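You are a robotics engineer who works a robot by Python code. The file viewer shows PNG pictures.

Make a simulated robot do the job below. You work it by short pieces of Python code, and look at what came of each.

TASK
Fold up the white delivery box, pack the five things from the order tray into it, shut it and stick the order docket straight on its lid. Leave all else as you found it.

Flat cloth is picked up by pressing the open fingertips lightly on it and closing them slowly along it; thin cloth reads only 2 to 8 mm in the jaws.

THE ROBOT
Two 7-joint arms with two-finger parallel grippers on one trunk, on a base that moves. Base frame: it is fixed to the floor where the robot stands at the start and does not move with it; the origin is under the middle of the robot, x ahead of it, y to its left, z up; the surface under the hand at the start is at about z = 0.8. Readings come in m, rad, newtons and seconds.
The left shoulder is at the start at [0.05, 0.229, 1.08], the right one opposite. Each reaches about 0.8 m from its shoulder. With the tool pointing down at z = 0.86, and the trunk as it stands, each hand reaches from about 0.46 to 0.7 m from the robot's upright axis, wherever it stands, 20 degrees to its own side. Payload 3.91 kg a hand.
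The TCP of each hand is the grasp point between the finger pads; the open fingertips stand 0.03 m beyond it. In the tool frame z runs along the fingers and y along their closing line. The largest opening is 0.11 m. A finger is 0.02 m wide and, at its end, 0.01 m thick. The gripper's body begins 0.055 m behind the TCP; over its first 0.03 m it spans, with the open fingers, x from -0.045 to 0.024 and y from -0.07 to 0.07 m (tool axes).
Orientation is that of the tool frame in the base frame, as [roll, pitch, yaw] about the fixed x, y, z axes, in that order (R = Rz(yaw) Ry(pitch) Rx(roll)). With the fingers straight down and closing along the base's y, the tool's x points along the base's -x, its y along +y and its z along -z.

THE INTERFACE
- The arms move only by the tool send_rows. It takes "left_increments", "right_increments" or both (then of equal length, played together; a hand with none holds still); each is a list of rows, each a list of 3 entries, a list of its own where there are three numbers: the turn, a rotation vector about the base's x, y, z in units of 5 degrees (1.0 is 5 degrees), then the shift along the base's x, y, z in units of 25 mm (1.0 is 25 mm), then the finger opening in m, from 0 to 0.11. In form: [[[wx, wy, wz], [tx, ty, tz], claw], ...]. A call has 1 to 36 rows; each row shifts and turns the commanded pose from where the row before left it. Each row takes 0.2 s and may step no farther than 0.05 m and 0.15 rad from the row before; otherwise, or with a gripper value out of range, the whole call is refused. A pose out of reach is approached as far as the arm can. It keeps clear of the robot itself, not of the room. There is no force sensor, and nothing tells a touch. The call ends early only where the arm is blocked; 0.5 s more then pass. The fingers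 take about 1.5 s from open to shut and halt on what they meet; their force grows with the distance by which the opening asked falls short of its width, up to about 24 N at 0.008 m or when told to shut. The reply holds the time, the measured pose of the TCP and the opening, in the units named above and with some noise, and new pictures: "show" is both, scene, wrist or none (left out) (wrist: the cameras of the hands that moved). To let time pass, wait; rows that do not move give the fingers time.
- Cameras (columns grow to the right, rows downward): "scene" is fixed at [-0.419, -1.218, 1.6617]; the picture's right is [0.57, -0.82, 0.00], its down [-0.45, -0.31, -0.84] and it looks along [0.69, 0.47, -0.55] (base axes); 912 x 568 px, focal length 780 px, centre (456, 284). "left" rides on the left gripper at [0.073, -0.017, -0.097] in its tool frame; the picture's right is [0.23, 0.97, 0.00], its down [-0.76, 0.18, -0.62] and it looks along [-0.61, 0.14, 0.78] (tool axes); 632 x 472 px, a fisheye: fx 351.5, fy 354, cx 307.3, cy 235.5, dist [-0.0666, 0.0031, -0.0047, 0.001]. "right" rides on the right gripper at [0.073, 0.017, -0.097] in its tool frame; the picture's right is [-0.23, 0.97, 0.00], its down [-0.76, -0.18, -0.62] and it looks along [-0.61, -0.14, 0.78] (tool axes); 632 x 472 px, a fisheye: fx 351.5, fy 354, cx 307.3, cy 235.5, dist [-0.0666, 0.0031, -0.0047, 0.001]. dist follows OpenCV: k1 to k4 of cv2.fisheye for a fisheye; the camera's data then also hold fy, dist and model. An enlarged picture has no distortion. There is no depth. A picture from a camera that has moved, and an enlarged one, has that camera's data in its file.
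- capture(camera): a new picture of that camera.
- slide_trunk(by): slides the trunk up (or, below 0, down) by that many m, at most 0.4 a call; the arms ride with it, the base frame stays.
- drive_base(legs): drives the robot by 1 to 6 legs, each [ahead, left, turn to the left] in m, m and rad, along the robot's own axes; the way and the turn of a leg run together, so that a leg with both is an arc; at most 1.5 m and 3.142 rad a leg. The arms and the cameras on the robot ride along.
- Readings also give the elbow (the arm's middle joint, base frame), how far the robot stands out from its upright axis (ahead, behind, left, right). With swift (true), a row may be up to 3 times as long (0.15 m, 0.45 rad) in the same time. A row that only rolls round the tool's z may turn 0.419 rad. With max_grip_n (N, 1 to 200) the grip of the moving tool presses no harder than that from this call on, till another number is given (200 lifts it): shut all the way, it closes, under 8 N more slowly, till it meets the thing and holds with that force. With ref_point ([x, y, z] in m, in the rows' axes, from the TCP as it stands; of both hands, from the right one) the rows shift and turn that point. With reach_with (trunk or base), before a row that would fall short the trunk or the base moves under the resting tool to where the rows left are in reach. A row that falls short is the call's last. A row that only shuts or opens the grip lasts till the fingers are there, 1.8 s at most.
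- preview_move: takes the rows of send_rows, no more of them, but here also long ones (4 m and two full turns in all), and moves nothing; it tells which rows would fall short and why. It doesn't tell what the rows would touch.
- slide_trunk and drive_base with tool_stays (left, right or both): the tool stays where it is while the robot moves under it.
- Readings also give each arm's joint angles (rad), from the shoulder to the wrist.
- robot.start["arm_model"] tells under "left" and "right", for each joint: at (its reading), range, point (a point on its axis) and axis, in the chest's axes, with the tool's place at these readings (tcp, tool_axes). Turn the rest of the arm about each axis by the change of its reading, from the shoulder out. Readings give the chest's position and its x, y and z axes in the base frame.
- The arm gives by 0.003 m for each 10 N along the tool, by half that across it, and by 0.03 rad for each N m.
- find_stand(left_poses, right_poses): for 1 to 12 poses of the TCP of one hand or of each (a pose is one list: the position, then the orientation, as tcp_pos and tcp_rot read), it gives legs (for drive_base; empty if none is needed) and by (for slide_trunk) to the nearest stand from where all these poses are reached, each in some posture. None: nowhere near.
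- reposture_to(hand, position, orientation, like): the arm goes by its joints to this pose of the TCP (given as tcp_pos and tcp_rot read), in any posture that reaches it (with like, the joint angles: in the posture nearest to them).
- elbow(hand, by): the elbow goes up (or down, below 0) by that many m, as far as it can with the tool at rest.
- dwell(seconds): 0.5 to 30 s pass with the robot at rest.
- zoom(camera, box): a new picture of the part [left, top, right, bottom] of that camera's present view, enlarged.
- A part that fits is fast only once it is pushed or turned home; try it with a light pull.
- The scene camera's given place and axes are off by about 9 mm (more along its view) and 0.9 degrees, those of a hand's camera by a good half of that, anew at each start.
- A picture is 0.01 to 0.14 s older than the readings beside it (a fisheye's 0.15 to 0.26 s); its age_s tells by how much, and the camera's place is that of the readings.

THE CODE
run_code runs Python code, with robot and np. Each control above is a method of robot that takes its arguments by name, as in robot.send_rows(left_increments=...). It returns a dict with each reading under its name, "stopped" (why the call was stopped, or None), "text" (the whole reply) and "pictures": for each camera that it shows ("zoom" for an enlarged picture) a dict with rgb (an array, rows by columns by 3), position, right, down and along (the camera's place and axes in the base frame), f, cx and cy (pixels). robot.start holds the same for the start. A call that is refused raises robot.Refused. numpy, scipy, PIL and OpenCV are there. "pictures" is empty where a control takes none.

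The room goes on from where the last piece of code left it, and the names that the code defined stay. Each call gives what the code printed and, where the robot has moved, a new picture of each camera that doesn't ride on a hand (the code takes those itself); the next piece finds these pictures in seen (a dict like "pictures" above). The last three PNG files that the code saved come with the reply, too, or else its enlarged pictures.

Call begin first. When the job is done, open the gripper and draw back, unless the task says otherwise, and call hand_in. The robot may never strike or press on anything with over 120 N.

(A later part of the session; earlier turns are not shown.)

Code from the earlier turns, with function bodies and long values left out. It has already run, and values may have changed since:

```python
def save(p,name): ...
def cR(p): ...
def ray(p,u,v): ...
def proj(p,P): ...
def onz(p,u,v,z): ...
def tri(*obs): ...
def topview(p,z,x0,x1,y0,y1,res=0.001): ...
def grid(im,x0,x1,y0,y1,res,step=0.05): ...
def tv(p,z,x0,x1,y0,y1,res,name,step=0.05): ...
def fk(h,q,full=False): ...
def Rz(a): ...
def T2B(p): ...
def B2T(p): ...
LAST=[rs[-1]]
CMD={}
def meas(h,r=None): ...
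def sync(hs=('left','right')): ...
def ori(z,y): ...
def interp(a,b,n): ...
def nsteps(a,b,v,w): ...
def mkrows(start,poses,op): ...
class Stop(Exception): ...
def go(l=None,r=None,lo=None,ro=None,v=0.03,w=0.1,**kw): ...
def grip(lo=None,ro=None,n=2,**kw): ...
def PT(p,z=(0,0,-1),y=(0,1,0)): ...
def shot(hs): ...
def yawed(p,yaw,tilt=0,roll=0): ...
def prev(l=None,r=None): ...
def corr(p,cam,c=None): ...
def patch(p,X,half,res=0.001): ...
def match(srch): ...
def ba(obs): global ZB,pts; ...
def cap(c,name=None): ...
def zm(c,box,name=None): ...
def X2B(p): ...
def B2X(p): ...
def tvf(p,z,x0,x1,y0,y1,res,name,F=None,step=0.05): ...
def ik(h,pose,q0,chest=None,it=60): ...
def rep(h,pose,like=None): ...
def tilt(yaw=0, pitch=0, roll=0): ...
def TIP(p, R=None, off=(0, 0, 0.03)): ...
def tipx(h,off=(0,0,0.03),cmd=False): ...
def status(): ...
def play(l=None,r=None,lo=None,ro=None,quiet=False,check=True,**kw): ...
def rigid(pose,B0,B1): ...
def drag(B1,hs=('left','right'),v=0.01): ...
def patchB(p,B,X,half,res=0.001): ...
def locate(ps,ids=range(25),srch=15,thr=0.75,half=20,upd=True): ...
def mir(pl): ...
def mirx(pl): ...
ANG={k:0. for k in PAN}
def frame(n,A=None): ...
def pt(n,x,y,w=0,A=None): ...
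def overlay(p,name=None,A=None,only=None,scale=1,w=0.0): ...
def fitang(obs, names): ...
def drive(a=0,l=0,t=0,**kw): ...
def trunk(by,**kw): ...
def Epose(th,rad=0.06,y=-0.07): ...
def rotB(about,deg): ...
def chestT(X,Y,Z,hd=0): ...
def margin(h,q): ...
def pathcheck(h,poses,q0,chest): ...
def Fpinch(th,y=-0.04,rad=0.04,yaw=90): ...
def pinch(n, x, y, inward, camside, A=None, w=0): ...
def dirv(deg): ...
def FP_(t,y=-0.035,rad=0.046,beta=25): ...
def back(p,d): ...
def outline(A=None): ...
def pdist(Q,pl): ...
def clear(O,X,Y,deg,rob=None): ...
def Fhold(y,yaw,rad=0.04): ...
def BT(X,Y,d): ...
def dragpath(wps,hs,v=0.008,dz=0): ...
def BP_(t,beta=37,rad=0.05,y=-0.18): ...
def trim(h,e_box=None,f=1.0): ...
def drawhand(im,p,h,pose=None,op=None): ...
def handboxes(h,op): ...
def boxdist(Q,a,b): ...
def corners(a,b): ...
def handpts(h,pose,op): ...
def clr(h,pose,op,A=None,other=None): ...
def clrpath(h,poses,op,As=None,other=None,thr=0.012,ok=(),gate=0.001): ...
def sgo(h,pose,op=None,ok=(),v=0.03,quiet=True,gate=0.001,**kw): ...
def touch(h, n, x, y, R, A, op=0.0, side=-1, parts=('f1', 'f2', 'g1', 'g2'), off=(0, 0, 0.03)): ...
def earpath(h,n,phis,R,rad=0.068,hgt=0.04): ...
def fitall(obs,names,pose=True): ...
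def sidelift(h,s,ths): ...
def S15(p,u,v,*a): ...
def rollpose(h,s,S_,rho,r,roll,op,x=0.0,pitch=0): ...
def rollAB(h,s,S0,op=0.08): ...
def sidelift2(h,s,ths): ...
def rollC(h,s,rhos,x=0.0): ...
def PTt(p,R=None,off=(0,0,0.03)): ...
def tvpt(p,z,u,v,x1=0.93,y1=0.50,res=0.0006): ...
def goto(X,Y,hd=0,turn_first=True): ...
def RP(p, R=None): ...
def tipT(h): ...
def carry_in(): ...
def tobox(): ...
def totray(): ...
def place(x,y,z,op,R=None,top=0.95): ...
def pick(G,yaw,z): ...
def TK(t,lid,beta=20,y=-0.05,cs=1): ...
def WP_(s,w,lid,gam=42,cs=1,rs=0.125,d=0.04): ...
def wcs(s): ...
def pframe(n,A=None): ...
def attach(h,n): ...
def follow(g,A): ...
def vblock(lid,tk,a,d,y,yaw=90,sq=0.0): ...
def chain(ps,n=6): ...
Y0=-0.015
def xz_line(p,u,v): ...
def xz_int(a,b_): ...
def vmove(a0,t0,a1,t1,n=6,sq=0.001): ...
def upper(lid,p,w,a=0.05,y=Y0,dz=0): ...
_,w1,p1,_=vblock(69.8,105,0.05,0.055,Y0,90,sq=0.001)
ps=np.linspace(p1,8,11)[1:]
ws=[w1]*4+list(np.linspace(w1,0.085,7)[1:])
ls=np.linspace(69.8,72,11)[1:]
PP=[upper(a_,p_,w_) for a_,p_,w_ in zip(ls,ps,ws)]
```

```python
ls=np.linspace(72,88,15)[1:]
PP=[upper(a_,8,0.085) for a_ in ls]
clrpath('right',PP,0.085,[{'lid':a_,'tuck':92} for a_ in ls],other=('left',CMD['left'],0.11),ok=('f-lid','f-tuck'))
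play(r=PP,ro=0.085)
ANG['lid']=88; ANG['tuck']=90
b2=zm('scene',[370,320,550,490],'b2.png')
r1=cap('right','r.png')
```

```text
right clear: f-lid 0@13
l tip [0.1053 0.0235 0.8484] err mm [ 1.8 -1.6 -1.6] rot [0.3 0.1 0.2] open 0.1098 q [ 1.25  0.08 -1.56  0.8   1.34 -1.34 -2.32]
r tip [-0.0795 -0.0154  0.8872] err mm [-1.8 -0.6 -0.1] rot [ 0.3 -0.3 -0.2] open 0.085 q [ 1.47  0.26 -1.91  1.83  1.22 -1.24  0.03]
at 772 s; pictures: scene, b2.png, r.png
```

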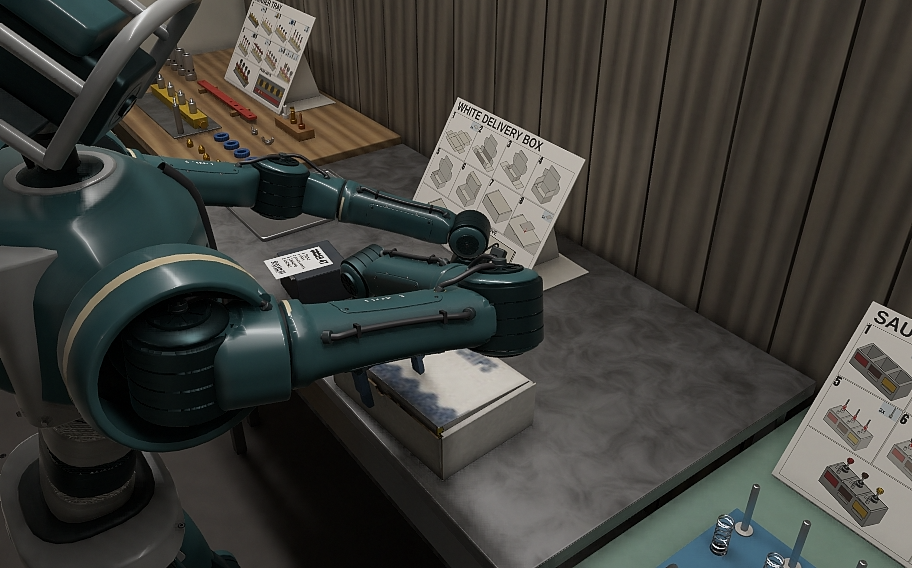

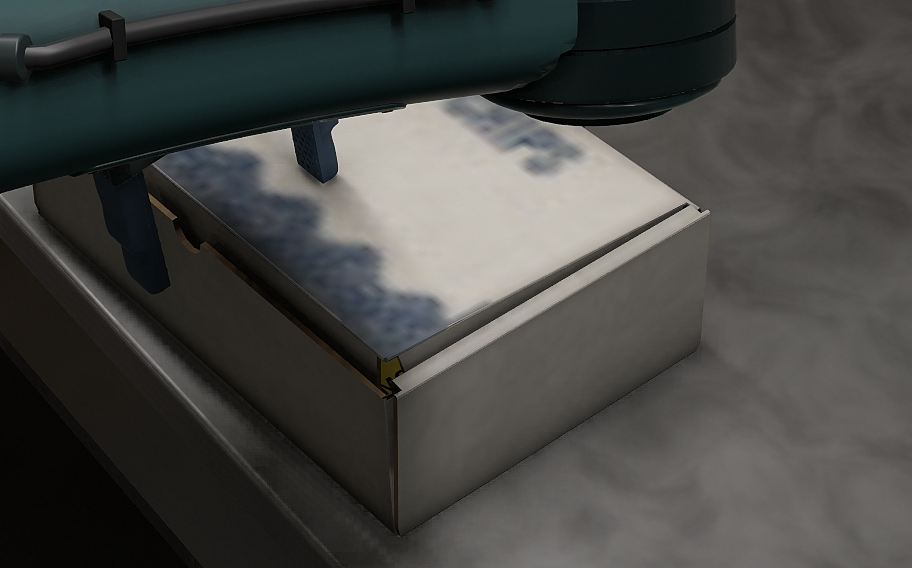

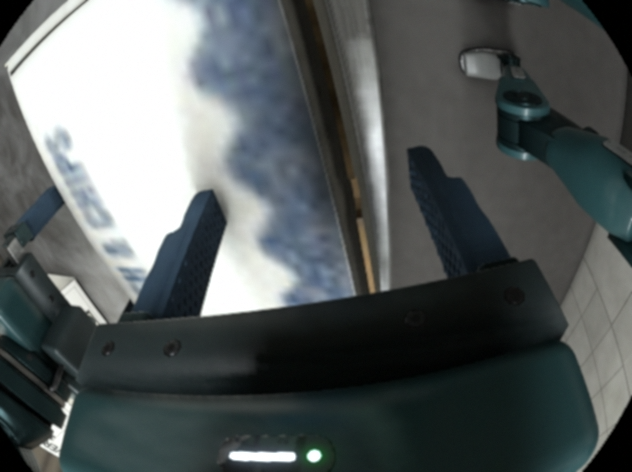

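```python
for a_ in (90,91.5,93):
    go(r=upper(a_,8,0.085),v=0.003)
b2=zm('scene',[370,320,550,490],'b2.png')
r1=cap('right','r.png')
```

```text
l tip [0.1052 0.0237 0.8484] err mm [ 1.8 -1.5 -1.6] rot [0.3 0.1 0.3] open 0.1098 q [ 1.25  0.08 -1.56  0.8   1.34 -1.34 -2.32]
r tip [-0.0794 -0.0157  0.8834] err mm [-1.4 -0.8  0.6] rot [ 0.2 -0.1 -0. ] open 0.0849 q [ 1.46  0.26 -1.92  1.83  1.22 -1.24  0.03]
l tip [0.1051 0.0238 0.8485] err mm [ 1.7 -1.4 -1.5] rot [0.3 0.1 0.3] open 0.1098 q [ 1.25  0.08 -1.56  0.8   1.34 -1.34 -2.32]
r tip [-0.0798 -0.016   0.8812] err mm [-1.8 -1.2  1.7] rot [ 0.4 -0.3  0. ] open 0.0851 q [ 1.46  0.26 -1.92  1.82  1.21 -1.23  0.03]
l tip [0.1052 0.0237 0.8484] err mm [ 1.7 -1.5 -1.6] rot [0.3 0.1 0.2] open 0.1098 q [ 1.25  0.08 -1.56  0.8   1.34 -1.34 -2.32]
r tip [-0.0794 -0.016   0.8786] err mm [-1.5 -1.2  2.5] rot [ 0.4 -0.3 -0. ] open 0.0851 q [ 1.45  0.26 -1.92  1.82  1.2  -1.23  0.03]
at 774 s; pictures: scene, b2.png, r.png
```

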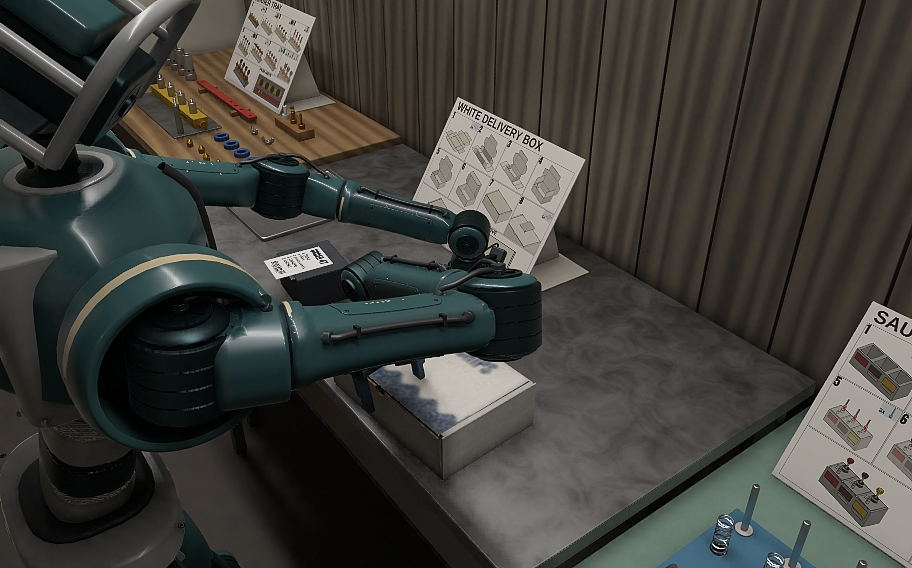

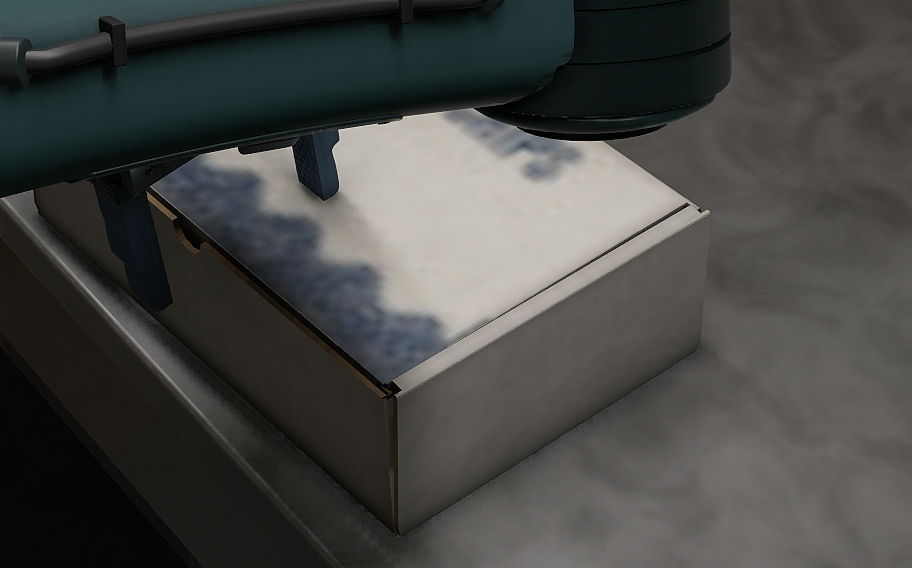

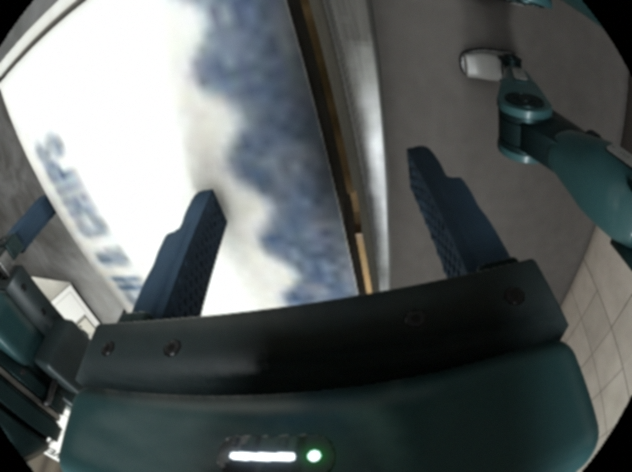

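```python
go(r=upper(94.2,8,0.085),v=0.003)
LAST[0]=robot.dwell(seconds=1.0); status()
b2=zm('scene',[370,320,550,490],'b1.png')
go(r=upper(91,8,0.085,dz=0.012),v=0.004)
LAST[0]=robot.dwell(seconds=1.5)
b2=zm('scene',[370,320,550,490],'b2.png')
r1=cap('right','r.png')
```

```text
l tip [0.1051 0.0236 0.8486] err mm [ 1.6 -1.5 -1.4] rot [0.3 0.1 0.2] open 0.1098 q [ 1.25  0.08 -1.56  0.8   1.34 -1.34 -2.32]
r tip [-0.0779 -0.016   0.8753] err mm [-0.1 -1.2  1.9] rot [ 0.4 -0.5 -0.1] open 0.0851 q [ 1.45  0.26 -1.92  1.81  1.2  -1.23  0.03]
l tip [0.105  0.0236 0.8485] err mm [ 1.5 -1.5 -1.5] rot [0.3 0.1 0.2] open 0.1098 q [ 1.25  0.08 -1.56  0.8   1.34 -1.34 -2.32]
r tip [-0.0778 -0.016   0.8751] err mm [-0.1 -1.1  1.7] rot [ 0.3 -0.6 -0.2] open 0.0851 q [ 1.45  0.26 -1.92  1.82  1.2  -1.23  0.03]
l tip [0.1053 0.0237 0.8484] err mm [ 1.9 -1.4 -1.6] rot [0.3 0.1 0.3] open 0.1098 q [ 1.25  0.08 -1.56  0.8   1.34 -1.34 -2.32]
r tip [-0.0778 -0.0162  0.8929] err mm [ 0.3 -1.4  0.3] rot [ 0.4 -0.1 -0. ] open 0.0852 q [ 1.48  0.27 -1.9   1.84  1.24 -1.25  0.02]
at 778 s; pictures: scene, b1.png, b2.png, r.png
```

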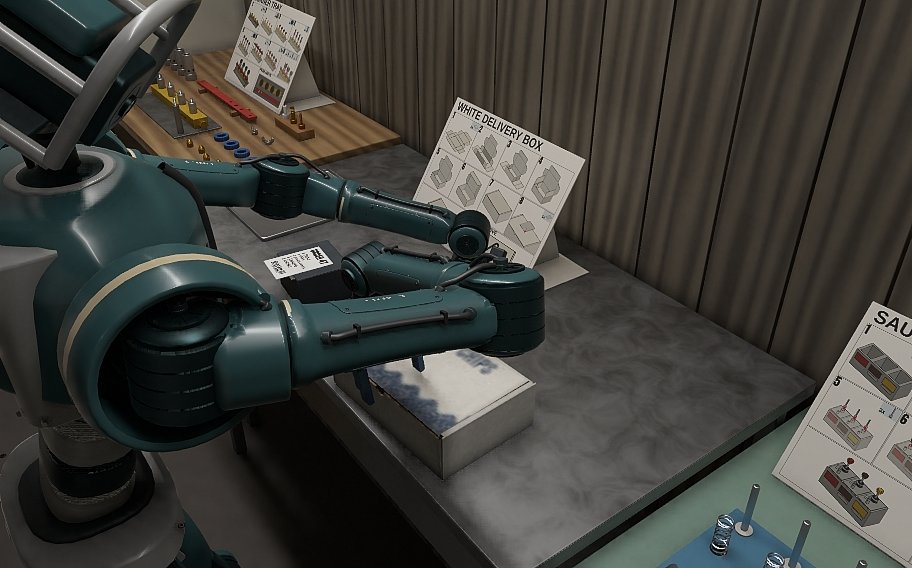

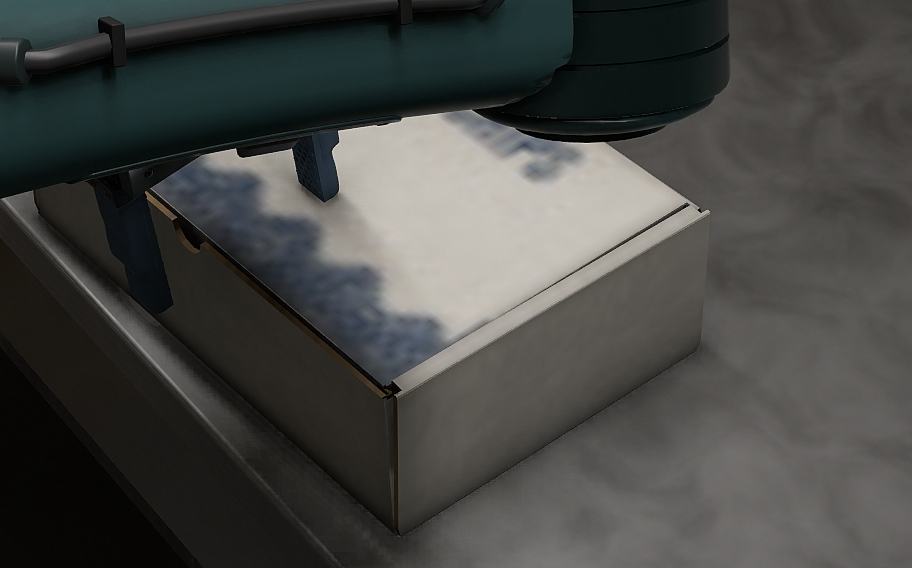

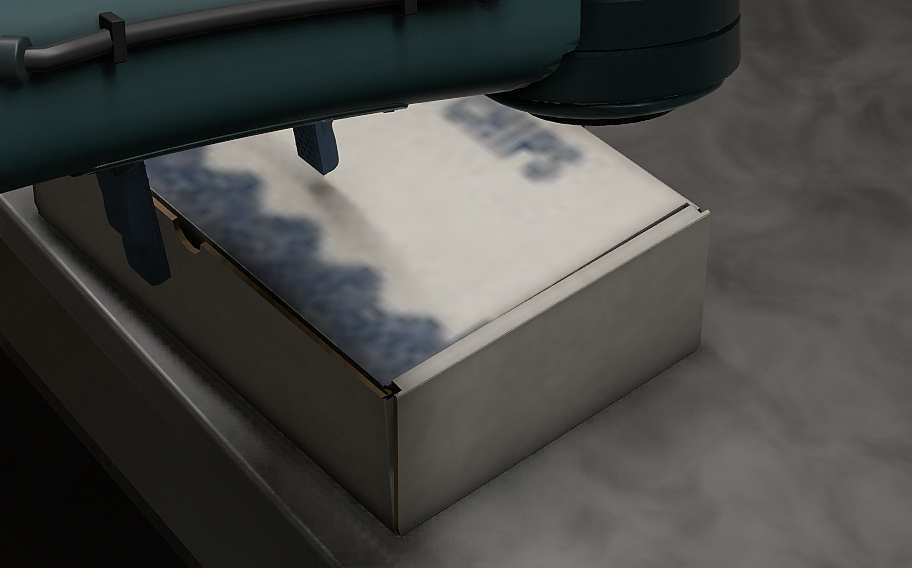

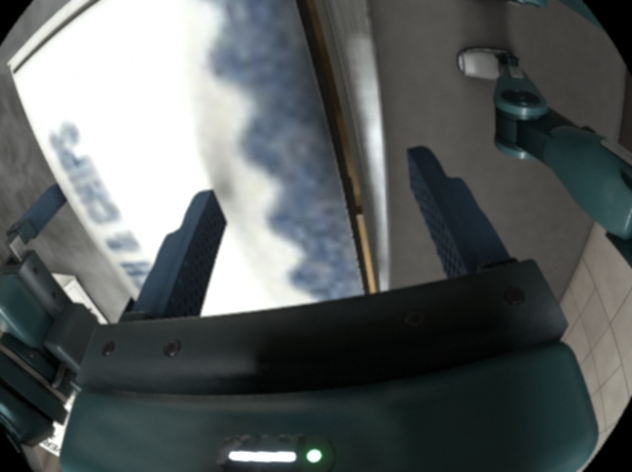

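```python
ANG['lid']=92; ANG['tuck']=88
sgo('left',TIP((0.118,0.025,0.86),tilt(-180,0)),0.11,ok=('f-B','g-B','g-lid','f-lid'),v=0.008)
sgo('left',TIP((0.118,0.06,0.93),tilt(-178,0)),0.11)
sgo('left',TIP((0.06,0.27,0.97),tilt(-90,0)),0.11)
sgo('right',TIP((-0.078,-0.016,0.94),tilt(90,5)),0.085)
sgo('right',TIP((-0.05,-0.28,0.96),tilt(20,5)),0.085)
sgo('left',PTt((0.52,-0.05,0.97),tilt(0,0)),0.11)
status()
l1=cap('left','l.png')
b2=zm('scene',[240,220,370,320],'b1.png')
b3=zm('scene',[310,300,560,490],'b2.png')
```

```text
l tip [-0.0133  0.4161  0.9692] err mm [ 1.1 -1.4 -0.8] rot [-0.2 -0.   0.2] open 0.1098 q [ 1.19  1.32 -1.29  1.71  1.47 -1.5   0.38]
r tip [-0.0538 -0.2804  0.9604] err mm [-3.9 -0.5  0.4] rot [ 0.1 -0.1 -0.1] open 0.0852 q [ 1.58  1.06 -1.79  1.96  1.42 -1.31  0.51]
at 791 s; pictures: scene, l.png, b1.png, b2.png
```

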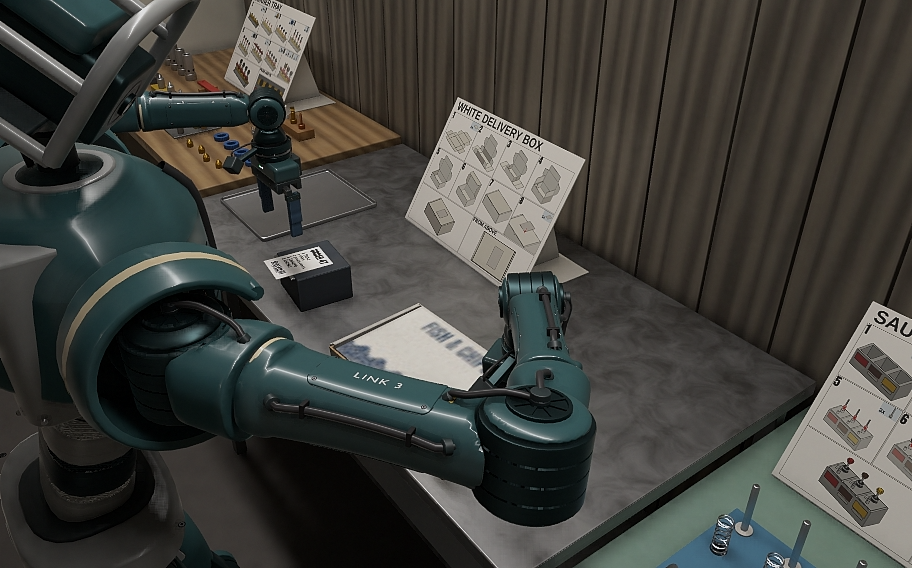

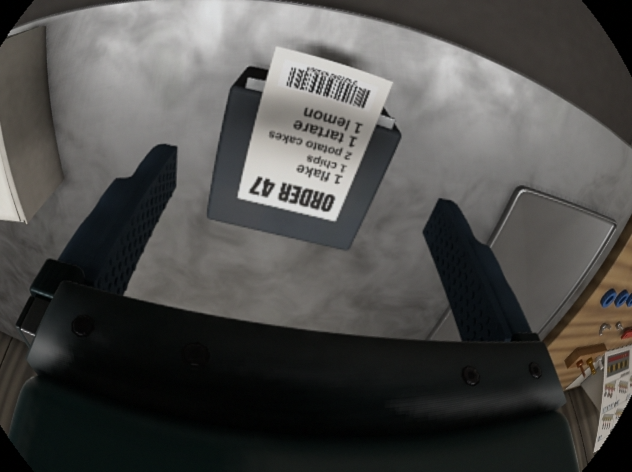

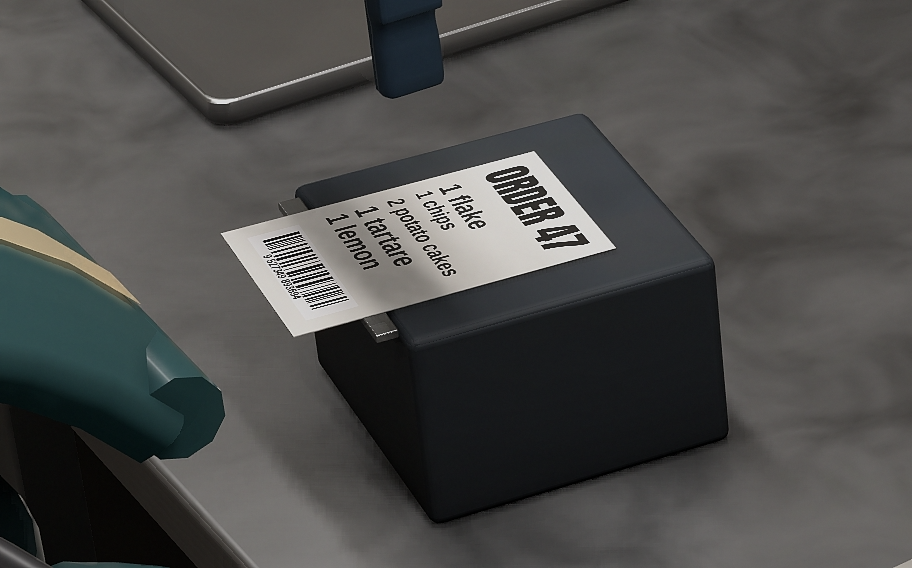

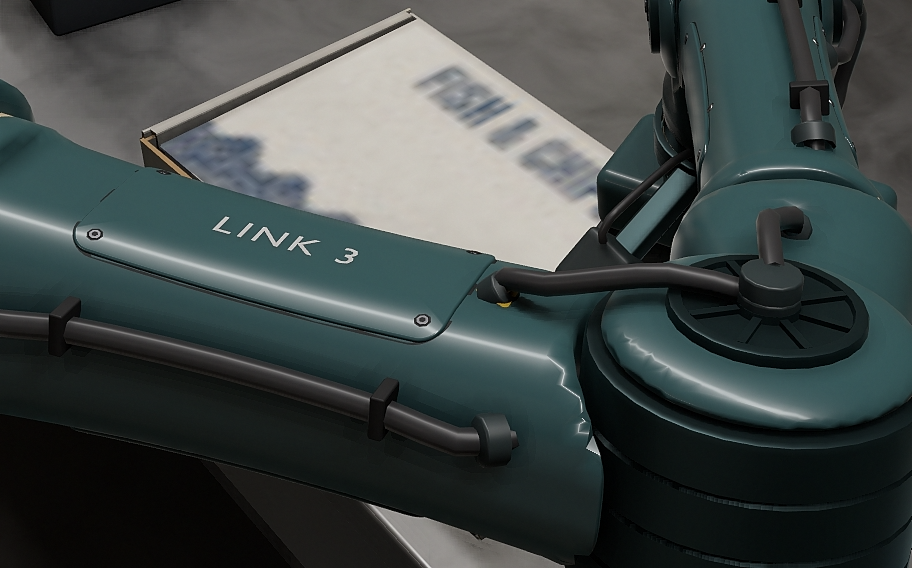

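```python
zl=zm('left',[190,30,420,260],'zl.png')
c1=zm('scene',[465,180,565,285],'c1.png')
```

```text
at 791 s; pictures: zl.png, c1.png
```

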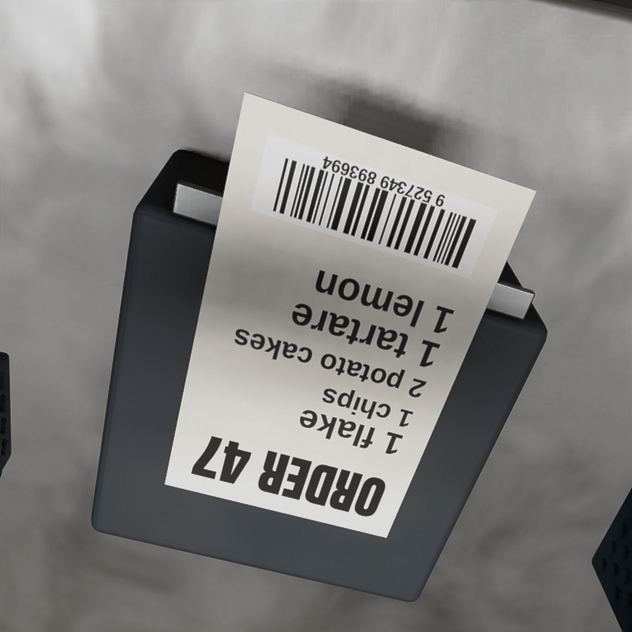

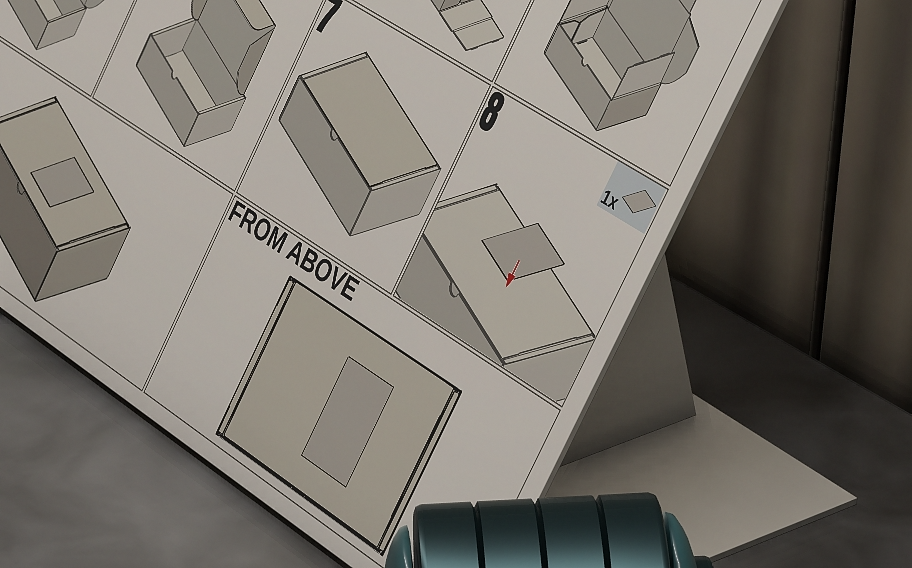

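```python
pairs={'nearR':((244.5,93),(294,336)),'nearL':((536,191),(221,234)),'farL':((387,538),(534,151)),'farR':((165,485),(616,248)),
 'barR_front':((177,183),(378,337)),'barL_front':((533,291),(279,203)),'prnFR':((134,212),(412,343)),'prnBR':((92,530),(714,263)),'prnBL':((414,602),(583,114)),'prnFL':((547,333),(297,190))}
D={}
for k,(a,b_) in pairs.items():
    X,e=tri((zl,*a),(b2,*b_)); D[k]=B2T(X); print(k,D[k].round(4),e)
print(np.linalg.norm(D['nearR']-D['nearL']),np.linalg.norm(D['farR']-D['farL']),np.linalg.norm(D['nearR']-D['farR']),np.linalg.norm(D['nearL']-D['farL']))
v=(D['farR']+D['farL']-D['nearR']-D['nearL'])/2; print(np.degrees(np.arctan2(v[1],v[0])),np.degrees(np.arctan2(v[2],np.hypot(v[0],v[1]))))
# card: homography from the 'from above' picture
import cv2
src=np.float32([[292,277],[461,390],[383,552],[217,433]]); dst=np.float32([[0.0925,0.145],[0.0925,-0.145],[-0.0925,-0.145],[-0.0925,0.145]])
Hh=cv2.getPerspectiveTransform(src,dst)
print(cv2.perspectiveTransform(np.float32([[[349,357],[393,386],[346,486],[302,455]]]),Hh))
```

```text
nearR [ 0.4833 -0.0787  0.8734] [0.0017, 0.0017]
nearL [ 0.4899 -0.0021  0.8729] [0.0037, 0.0037]
farL [ 0.6101 -0.0057  0.8658] [0.0019, 0.0019]
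farR [ 0.6009 -0.0859  0.8691] [0.0003, 0.0003]
barR_front [ 0.5071 -0.0925  0.871 ] [0.0014, 0.0014]
barL_front [0.5157 0.0083 0.8706] [0.0042, 0.0042]
prnFR [ 0.5157 -0.1025  0.8711] [0.0003, 0.0003]
prnBR [ 0.6264 -0.1094  0.8663] [0.0006, 0.0006]
prnBL [0.6406 0.0145 0.8616] [0.0017, 0.0017]
prnFL [0.5273 0.0188 0.8667] [0.0039, 0.0039]
0.07690562159735694 0.08072098296156673 0.11794716738375516 0.12041028141649943
-2.59486987098107 -2.7279964554864935
[[[ 0.0555  0.0183]
  [ 0.0563 -0.0566]
  [-0.0586 -0.058 ]
  [-0.0587  0.0181]]]
at 791 s; pictures: none, as the robot has not moved
```

```python
sgo('left',PTt((0.55,-0.13,0.96),tilt(-10,0,25)),0.11)
LAST[0]=robot.dwell(seconds=0.6)
l2=cap('left','l2.png')
sgo('left',TIP((0.02,0.0,0.99),tilt(0,0)),0.11)
LAST[0]=robot.dwell(seconds=0.6)
l3=cap('left'); overlay(l3,'l3.png',scale=1.5,only=['lid','F','TL','TR','B'])
status()
```

```text
l tip [ 0.0214 -0.0016  0.9862] err mm [ 1.4 -1.7 -3.8] rot [0.2 0.1 0. ] open 0.1098 q [ 1.34  0.23 -1.34  1.42  1.32 -1.71  1.22]
r tip [-0.0534 -0.2812  0.9609] err mm [-3.4 -1.2  0.9] rot [ 0.  -0.1 -0.1] open 0.0852 q [ 1.6   1.06 -1.79  1.97  1.44 -1.32  0.51]
at 797 s; pictures: scene, l2.png, l3.png
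```

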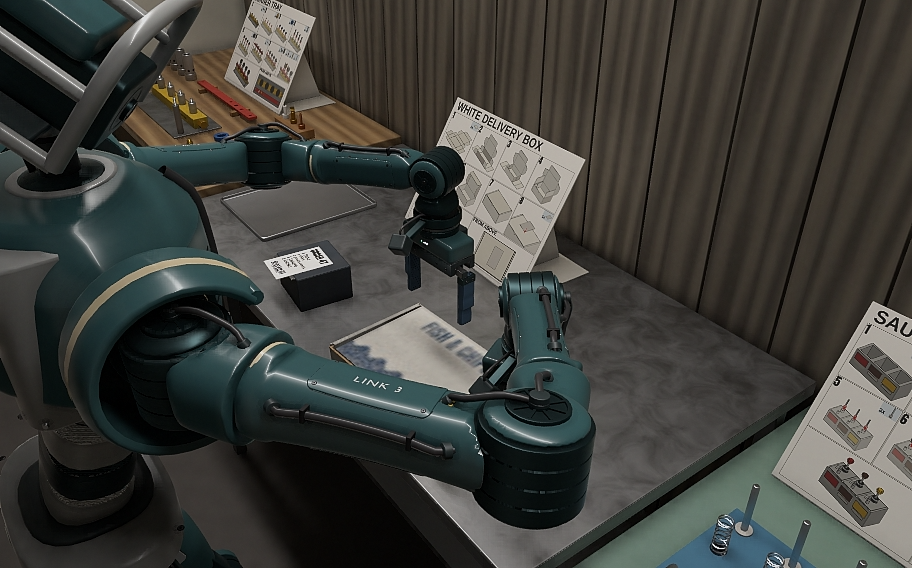

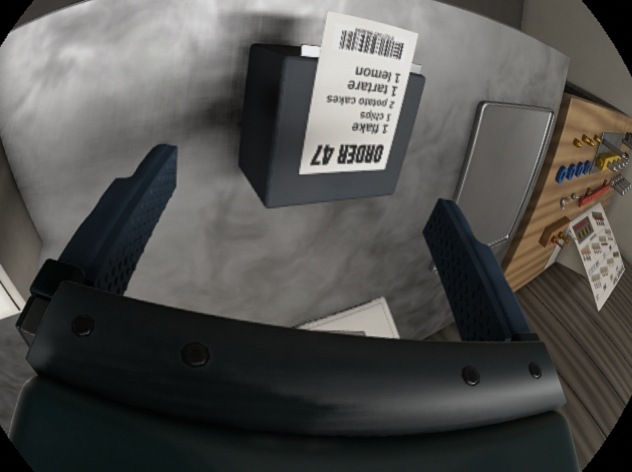

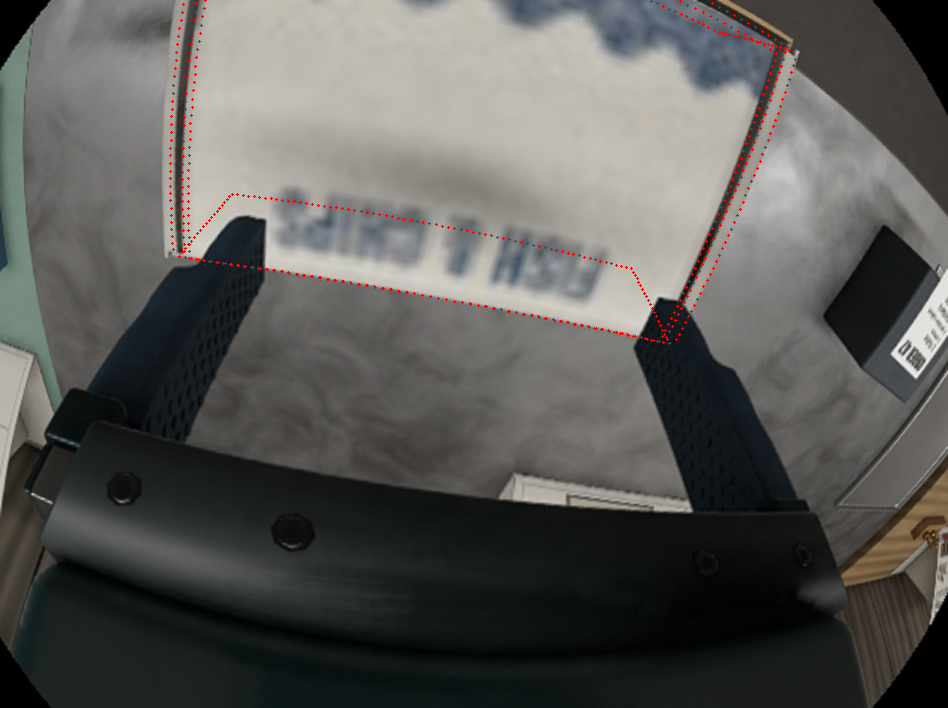

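```python
from PIL import Image
Image.fromarray(l2['rgb'][0:190,280:440]).resize((800,950),Image.BICUBIC).save('c.png')
p2={'nearR':(327.5,12),'nearL':(418,34.5),'farL':(385.5,169),'farR':(299.5,174)}
for k,a in p2.items():
    X,e=tri((zl,*pairs[k][0]),(l2,*a)); X3,e3=tri((zl,*pairs[k][0]),(l2,*a),(b2,*pairs[k][1])); print(k,B2T(X).round(4),e,B2T(X3).round(4),e3)
for z_ in (0.866,0.870):
    Q={k:B2T(onz(zl,*pairs[k][0],z_)) for k in p2}; print(z_,{k:v.round(4) for k,v in Q.items()})
    print([round(float(np.linalg.norm(Q[a]-Q[b_])),4) for a,b_ in (('nearR','nearL'),('farR','farL'),('nearR','farR'),('nearL','farL'))])
    v=Q['farR']+Q['farL']-Q['nearR']-Q['nearL']; u=Q['farL']+Q['nearL']-Q['farR']-Q['nearR']; print(np.degrees(np.arctan2(v[1],v[0])),np.degrees(np.arctan2(-u[0],u[1])))
    Q={k:B2T(onz(l2,*p2[k],z_)) for k in p2}; print(z_,{k:v.round(4) for k,v in Q.items()})
```

```text
nearR [ 0.4823 -0.0782  0.8721] [0.0005, 0.0005] [ 0.4831 -0.0787  0.8735] [0.0015, 0.0003, 0.0019]
nearL [0.4893 0.0004 0.87  ] [0.0025, 0.0025] [ 0.4905 -0.0016  0.8726] [0.0041, 0.001, 0.0033]
farL [ 0.6118 -0.0046  0.8621] [0.0012, 0.0012] [ 0.6106 -0.0058  0.8653] [0.0021, 0.0009, 0.0018]
farR [ 0.6042 -0.0863  0.8629] [0.0005, 0.0005] [ 0.6008 -0.087   0.8686] [0.001, 0.002, 0.0012]
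0.866 {'nearR': array([ 0.4827, -0.0787,  0.866 ]), 'nearL': array([0.4875, 0.001 , 0.866 ]), 'farL': array([ 0.6076, -0.0061,  0.866 ]), 'farR': array([ 0.6027, -0.0862,  0.866 ])}
[0.0798, 0.0802, 0.1203, 0.1203]
-3.4782090889982435 -3.48869962568556
0.866 {'nearR': array([ 0.4829, -0.0746,  0.866 ]), 'nearL': array([0.4919, 0.0052, 0.866 ]), 'farL': array([ 0.6107, -0.0072,  0.866 ]), 'farR': array([ 0.6017, -0.0879,  0.866 ])}
0.87 {'nearR': array([ 0.4821, -0.0785,  0.87  ]), 'nearL': array([ 0.4868, -0.0002,  0.87  ]), 'farL': array([ 0.6048, -0.0072,  0.87  ]), 'farR': array([ 0.6   , -0.0858,  0.87  ])}
[0.0784, 0.0788, 0.1182, 0.1182]
-3.478209088998253 -3.4886996256855247
0.87 {'nearR': array([ 0.4828, -0.0768,  0.87  ]), 'nearL': array([0.4917, 0.0014, 0.87  ]), 'farL': array([ 0.6081, -0.0107,  0.87  ]), 'farR': array([ 0.5992, -0.0898,  0.87  ])}
at 797 s; pictures: c.png
```

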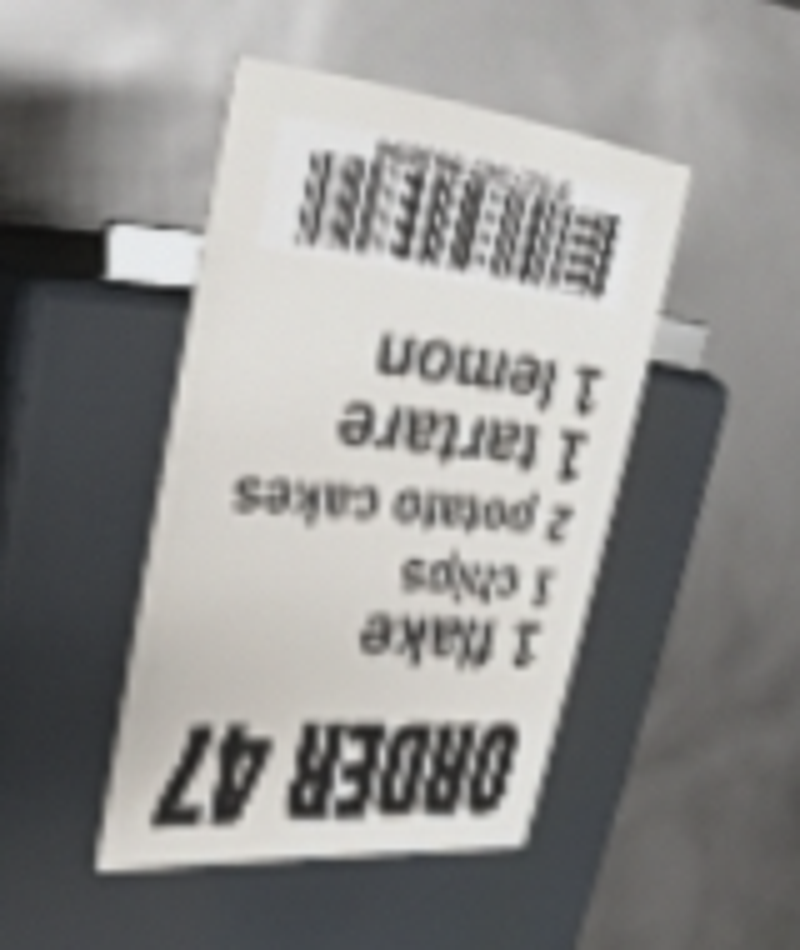

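```python
ql=np.array(LAST[0]['left_joint angles']); qr=np.array(LAST[0]['right_joint angles'])
DY=np.radians(-3.5)
def dk(dx,dz,yaw,pitch=90,z0=0.867): return PTt(np.array([0.4851,-0.0389,z0])+Rz(DY)@np.array([dx,0,dz]),Rz(DY)@tilt(yaw,pitch))
for yaw in (-90,90):
 for X,Y,Z in [(-0.03,-0.42,1.234),(-0.08,-0.42,1.234),(-0.08,-0.42,1.15),(-0.12,-0.42,1.15),(-0.03,-0.42,1.15)]:
    W=[PTt((0.42,-0.1,0.98),tilt(0,0)),PTt((0.42,-0.08,0.96),tilt(yaw,30)),dk(-0.04,0.0,yaw),dk(0.019,0,yaw),dk(0.019,0.06,yaw),TIP((-0.04,-0.02,0.94),tilt(yaw,85)),TIP((-0.04,-0.02,0.9),tilt(yaw,82)),TIP((-0.09,-0.02,0.905),tilt(yaw,82))]
    print(yaw,X,Z,pathcheck('left',chain(W,8),ql,chestT(X,Y,Z)),pathcheck('right',[TIP((0.045,-0.02,0.887),tilt(0,20,20))]*2,qr,chestT(X,Y,Z))[:3])
```

```text
-90 -0.03 1.234 (np.float64(0.0), np.float64(0.31), (40, 2), array([ 0.38, -0.07, -1.2 ,  1.38, -1.09, -1.26, -0.06])) (np.float64(0.0), np.float64(0.71), (1, 2))
-90 -0.08 1.234 (np.float64(0.0), np.float64(0.27), (48, 2), array([ 0.54, -0.09, -1.24,  1.22, -0.97, -1.23,  0.02])) (np.float64(0.0), np.float64(0.44), (1, 4))
-90 -0.08 1.15 (np.float64(0.0), np.float64(0.32), (40, 2), array([ 0.59, -0.07, -1.17,  1.47, -0.86, -1.32, -0.23])) (np.float64(0.0), np.float64(0.57), (1, 2))
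-90 -0.12 1.15 (np.float64(0.0), np.float64(0.3), (40, 2), array([ 0.72, -0.07, -1.22,  1.33, -0.75, -1.29, -0.14])) (np.float64(0.0195), np.float64(0.0), (1, 4))
-90 -0.03 1.15 (np.float64(0.0), np.float64(0.22), (11, 4), array([ 0.41, -0.08, -1.14,  1.61, -1.  , -1.34, -0.32])) (np.float64(0.0), np.float64(0.77), (1, 2))
90 -0.03 1.234 (np.float64(0.251), np.float64(0.0), (37, 2), array([ 0.24, -0.14, -1.03,  1.38,  1.89,  1.12, -0.12])) (np.float64(0.0), np.float64(0.71), (1, 2))
90 -0.08 1.234 (np.float64(0.3292), np.float64(0.0), (37, 2), array([ 0.37, -0.17, -1.  ,  1.22,  1.95,  1.07, -0.07])) (np.float64(0.0), np.float64(0.44), (1, 4))
90 -0.08 1.15 (np.float64(0.0), np.float64(0.15), (48, 2), array([ 0.33, -0.23, -0.87,  1.47, -1.13, -1.06,  2.73])) (np.float64(0.0), np.float64(0.57), (1, 2))
90 -0.12 1.15 (np.float64(0.0), np.float64(0.12), (48, 2), array([ 0.43, -0.25, -0.82,  1.33, -1.09, -1.01,  2.77])) (np.float64(0.0195), np.float64(0.0), (1, 4))
90 -0.03 1.15 (np.float64(0.3073), np.float64(0.0), (12, 7), array([ 0.2 , -0.21, -0.93,  1.61, -1.19, -1.12,  2.7 ])) (np.float64(0.0), np.float64(0.77), (1, 2))
at 797 s; pictures: none, as the robot has not moved
```

```python
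goto(-0.04,-0.42,0)
LAST[0]=robot.dwell(seconds=0.5); sync()
for p in [PTt((0.42,-0.1,0.98),tilt(-20,5)),PTt((0.42,-0.06,0.94),tilt(-90,35)),dk(-0.06,0.005,-90)]:
    sgo('left',p,0.04)
status()
sgo('left',dk(-0.03,0.0,-90),0.04,v=0.015,ok=('hand-printer',))
LAST[0]=robot.dwell(seconds=0.6); status()
l4=cap('left','l4.png')
b2=zm('scene',[210,210,370,330],'b1.png')
```

```text
robot T [-0.041 -0.414  0.   ] 0.2
l tip [-0.1066  0.4393  0.8731] err mm [1.3 0.1 1. ] rot [-0.  -0.3 -0.3] open 0.0394 q [ 0.47  1.18 -1.54  1.63 -1.42 -1.09  1.09]
r tip [-0.1868 -0.2027  0.962 ] err mm [-0.2  0.1 -0.2] rot [-0.   0.1  0.1] open 0.0852 q [ 1.59  1.06 -1.79  1.97  1.44 -1.32  0.51]
left clear: hand-printer 4@2
l tip [-0.0789  0.435   0.869 ] err mm [-0.7 -0.1  2. ] rot [ 0.1 -0.  -0.3] open 0.0394 q [ 0.51  1.12 -1.52  1.55 -1.41 -1.02  1.11]
r tip [-0.1868 -0.2028  0.962 ] err mm [-0.2  0.  -0.2] rot [-0.   0.1  0.1] open 0.0852 q [ 1.59  1.06 -1.79  1.97  1.44 -1.32  0.51]
at 808 s; pictures: scene, l4.png, b1.png
```

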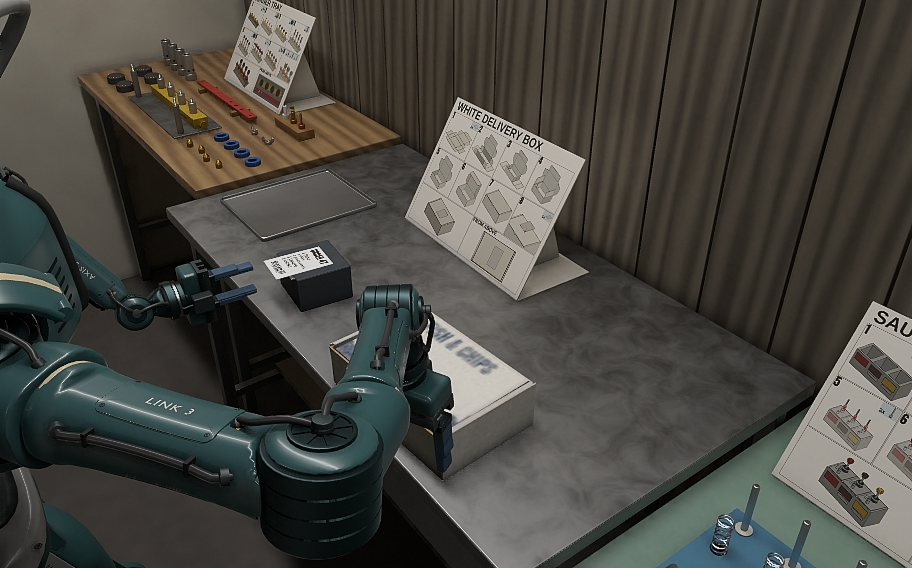

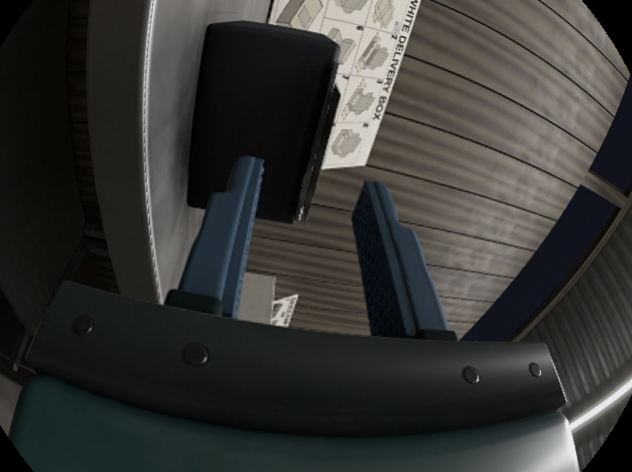

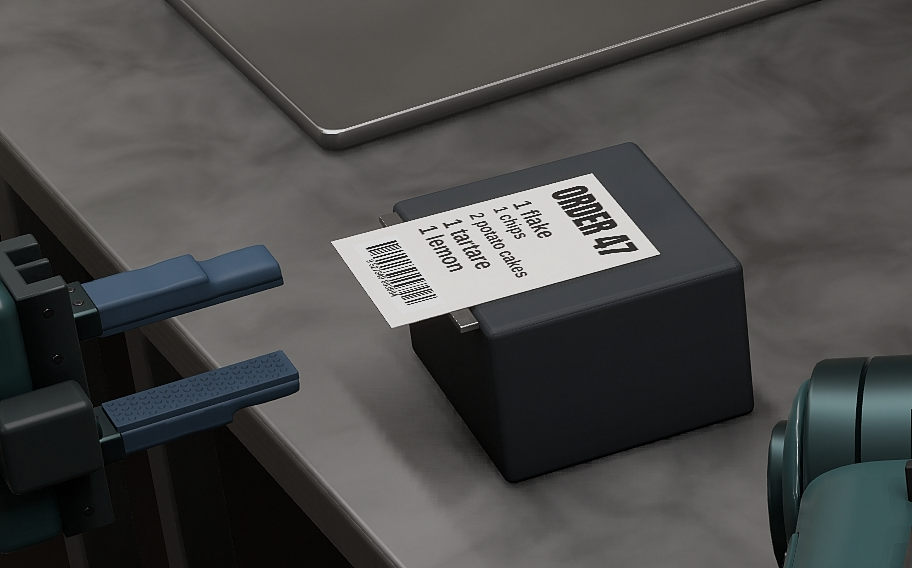

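```python
z4=zm('left',[240,60,410,230],'z4.png')
```

```text
at 808 s; pictures: z4.png
```

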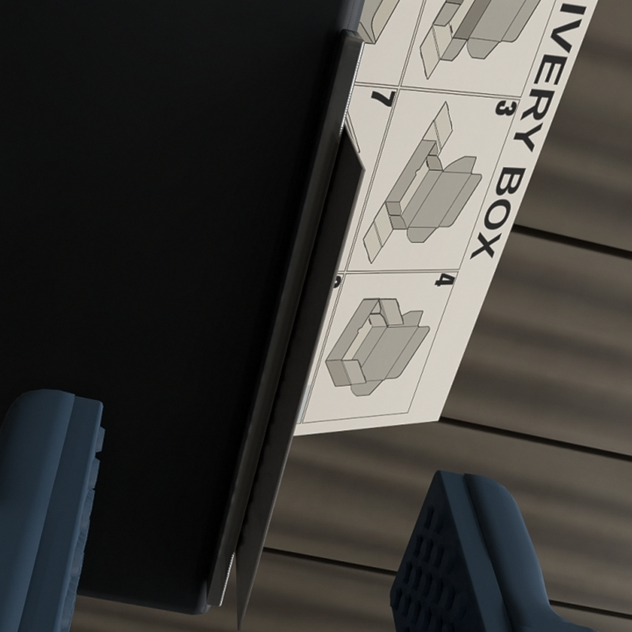

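```python
X,e=tri((z4,364,166),(zl,536,191)); print('nearL',B2T(X).round(4),e)
X,e=tri((z4,240,631),(zl,244.5,93)); print('nearR',B2T(X).round(4),e)
# check the camera on the finger tips
P,R=meas('left'); op=LAST[0]['left_opening']
for sy in (-1,1):
    for sx in (-1,1): print(sy,sx,proj(z4,P+R@np.array([sx*0.01,sy*op/2,0.03]))[0].round(0))
print(tipT('left'))
```

```text
nearL [ 0.4856 -0.0029  0.8761] [0.0008, 0.0008]
nearR [ 0.4805 -0.0789  0.8767] [0.001, 0.001]
-1 -1 [ 86. 545.]
-1 1 [109. 406.]
1 -1 [379. 599.]
1 1 [426. 470.]
[ 0.4544 -0.0373  0.869 ]
at 808 s; pictures: none, as the robot has not moved
```

```python
Q={k:B2T(onz(zl,*pairs[k][0],0.876)) for k in p2}; print({k:v.round(4) for k,v in Q.items()})
print('bar',B2T(onz(zl,177,183,0.874)),B2T(onz(zl,533,291,0.874)))
N0=(Q['nearR']+Q['nearL'])/2
def dk(dx,dz,yaw=-90,pitch=90): return PTt(N0+Rz(DY)@np.array([dx,0,dz]),Rz(DY)@tilt(yaw,pitch))
go(l=dk(-0.02,-0.001),lo=0.024,v=0.008)
go(l=dk(0.010,-0.001),lo=0.024,v=0.008)
LAST[0]=robot.dwell(seconds=0.6); print(tipT('left'),N0)
z5=zm('left',[240,100,410,270],'z5.png')
b2=zm('scene',[230,220,360,320],'b1.png')
```

```text
{'nearR': array([ 0.4812, -0.0782,  0.876 ]), 'nearL': array([ 0.4858, -0.0021,  0.876 ]), 'farL': array([ 0.6006, -0.0088,  0.876 ]), 'farR': array([ 0.5959, -0.0854,  0.876 ])}
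bar [ 0.505  -0.0918  0.874 ] [0.5105 0.0078 0.874 ]
l tip [-0.0702  0.4329  0.8754] err mm [-0.3  0.3  0.4] rot [ 0.1 -0.  -0.3] open 0.0239 q [ 0.53  1.12 -1.5   1.56 -1.39 -1.    1.09]
r tip [-0.1868 -0.2028  0.962 ] err mm [-0.2  0.  -0.2] rot [-0.   0.1  0.1] open 0.0852 q [ 1.59  1.06 -1.79  1.97  1.44 -1.32  0.51]
l tip [-0.0415  0.4278  0.875 ] err mm [-1.3 -0.8  0. ] rot [-0.  -0.  -0.3] open 0.0239 q [ 0.57  1.06 -1.48  1.48 -1.39 -0.94  1.1 ]
r tip [-0.1868 -0.2028  0.962 ] err mm [-0.2  0.  -0.2] rot [-0.   0.1  0.1] open 0.0852 q [ 1.59  1.06 -1.79  1.97  1.44 -1.32  0.51]
[ 0.4923 -0.0418  0.8751] [ 0.4835 -0.0401  0.876 ]
at 811 s; pictures: scene, z5.png, b1.png
```

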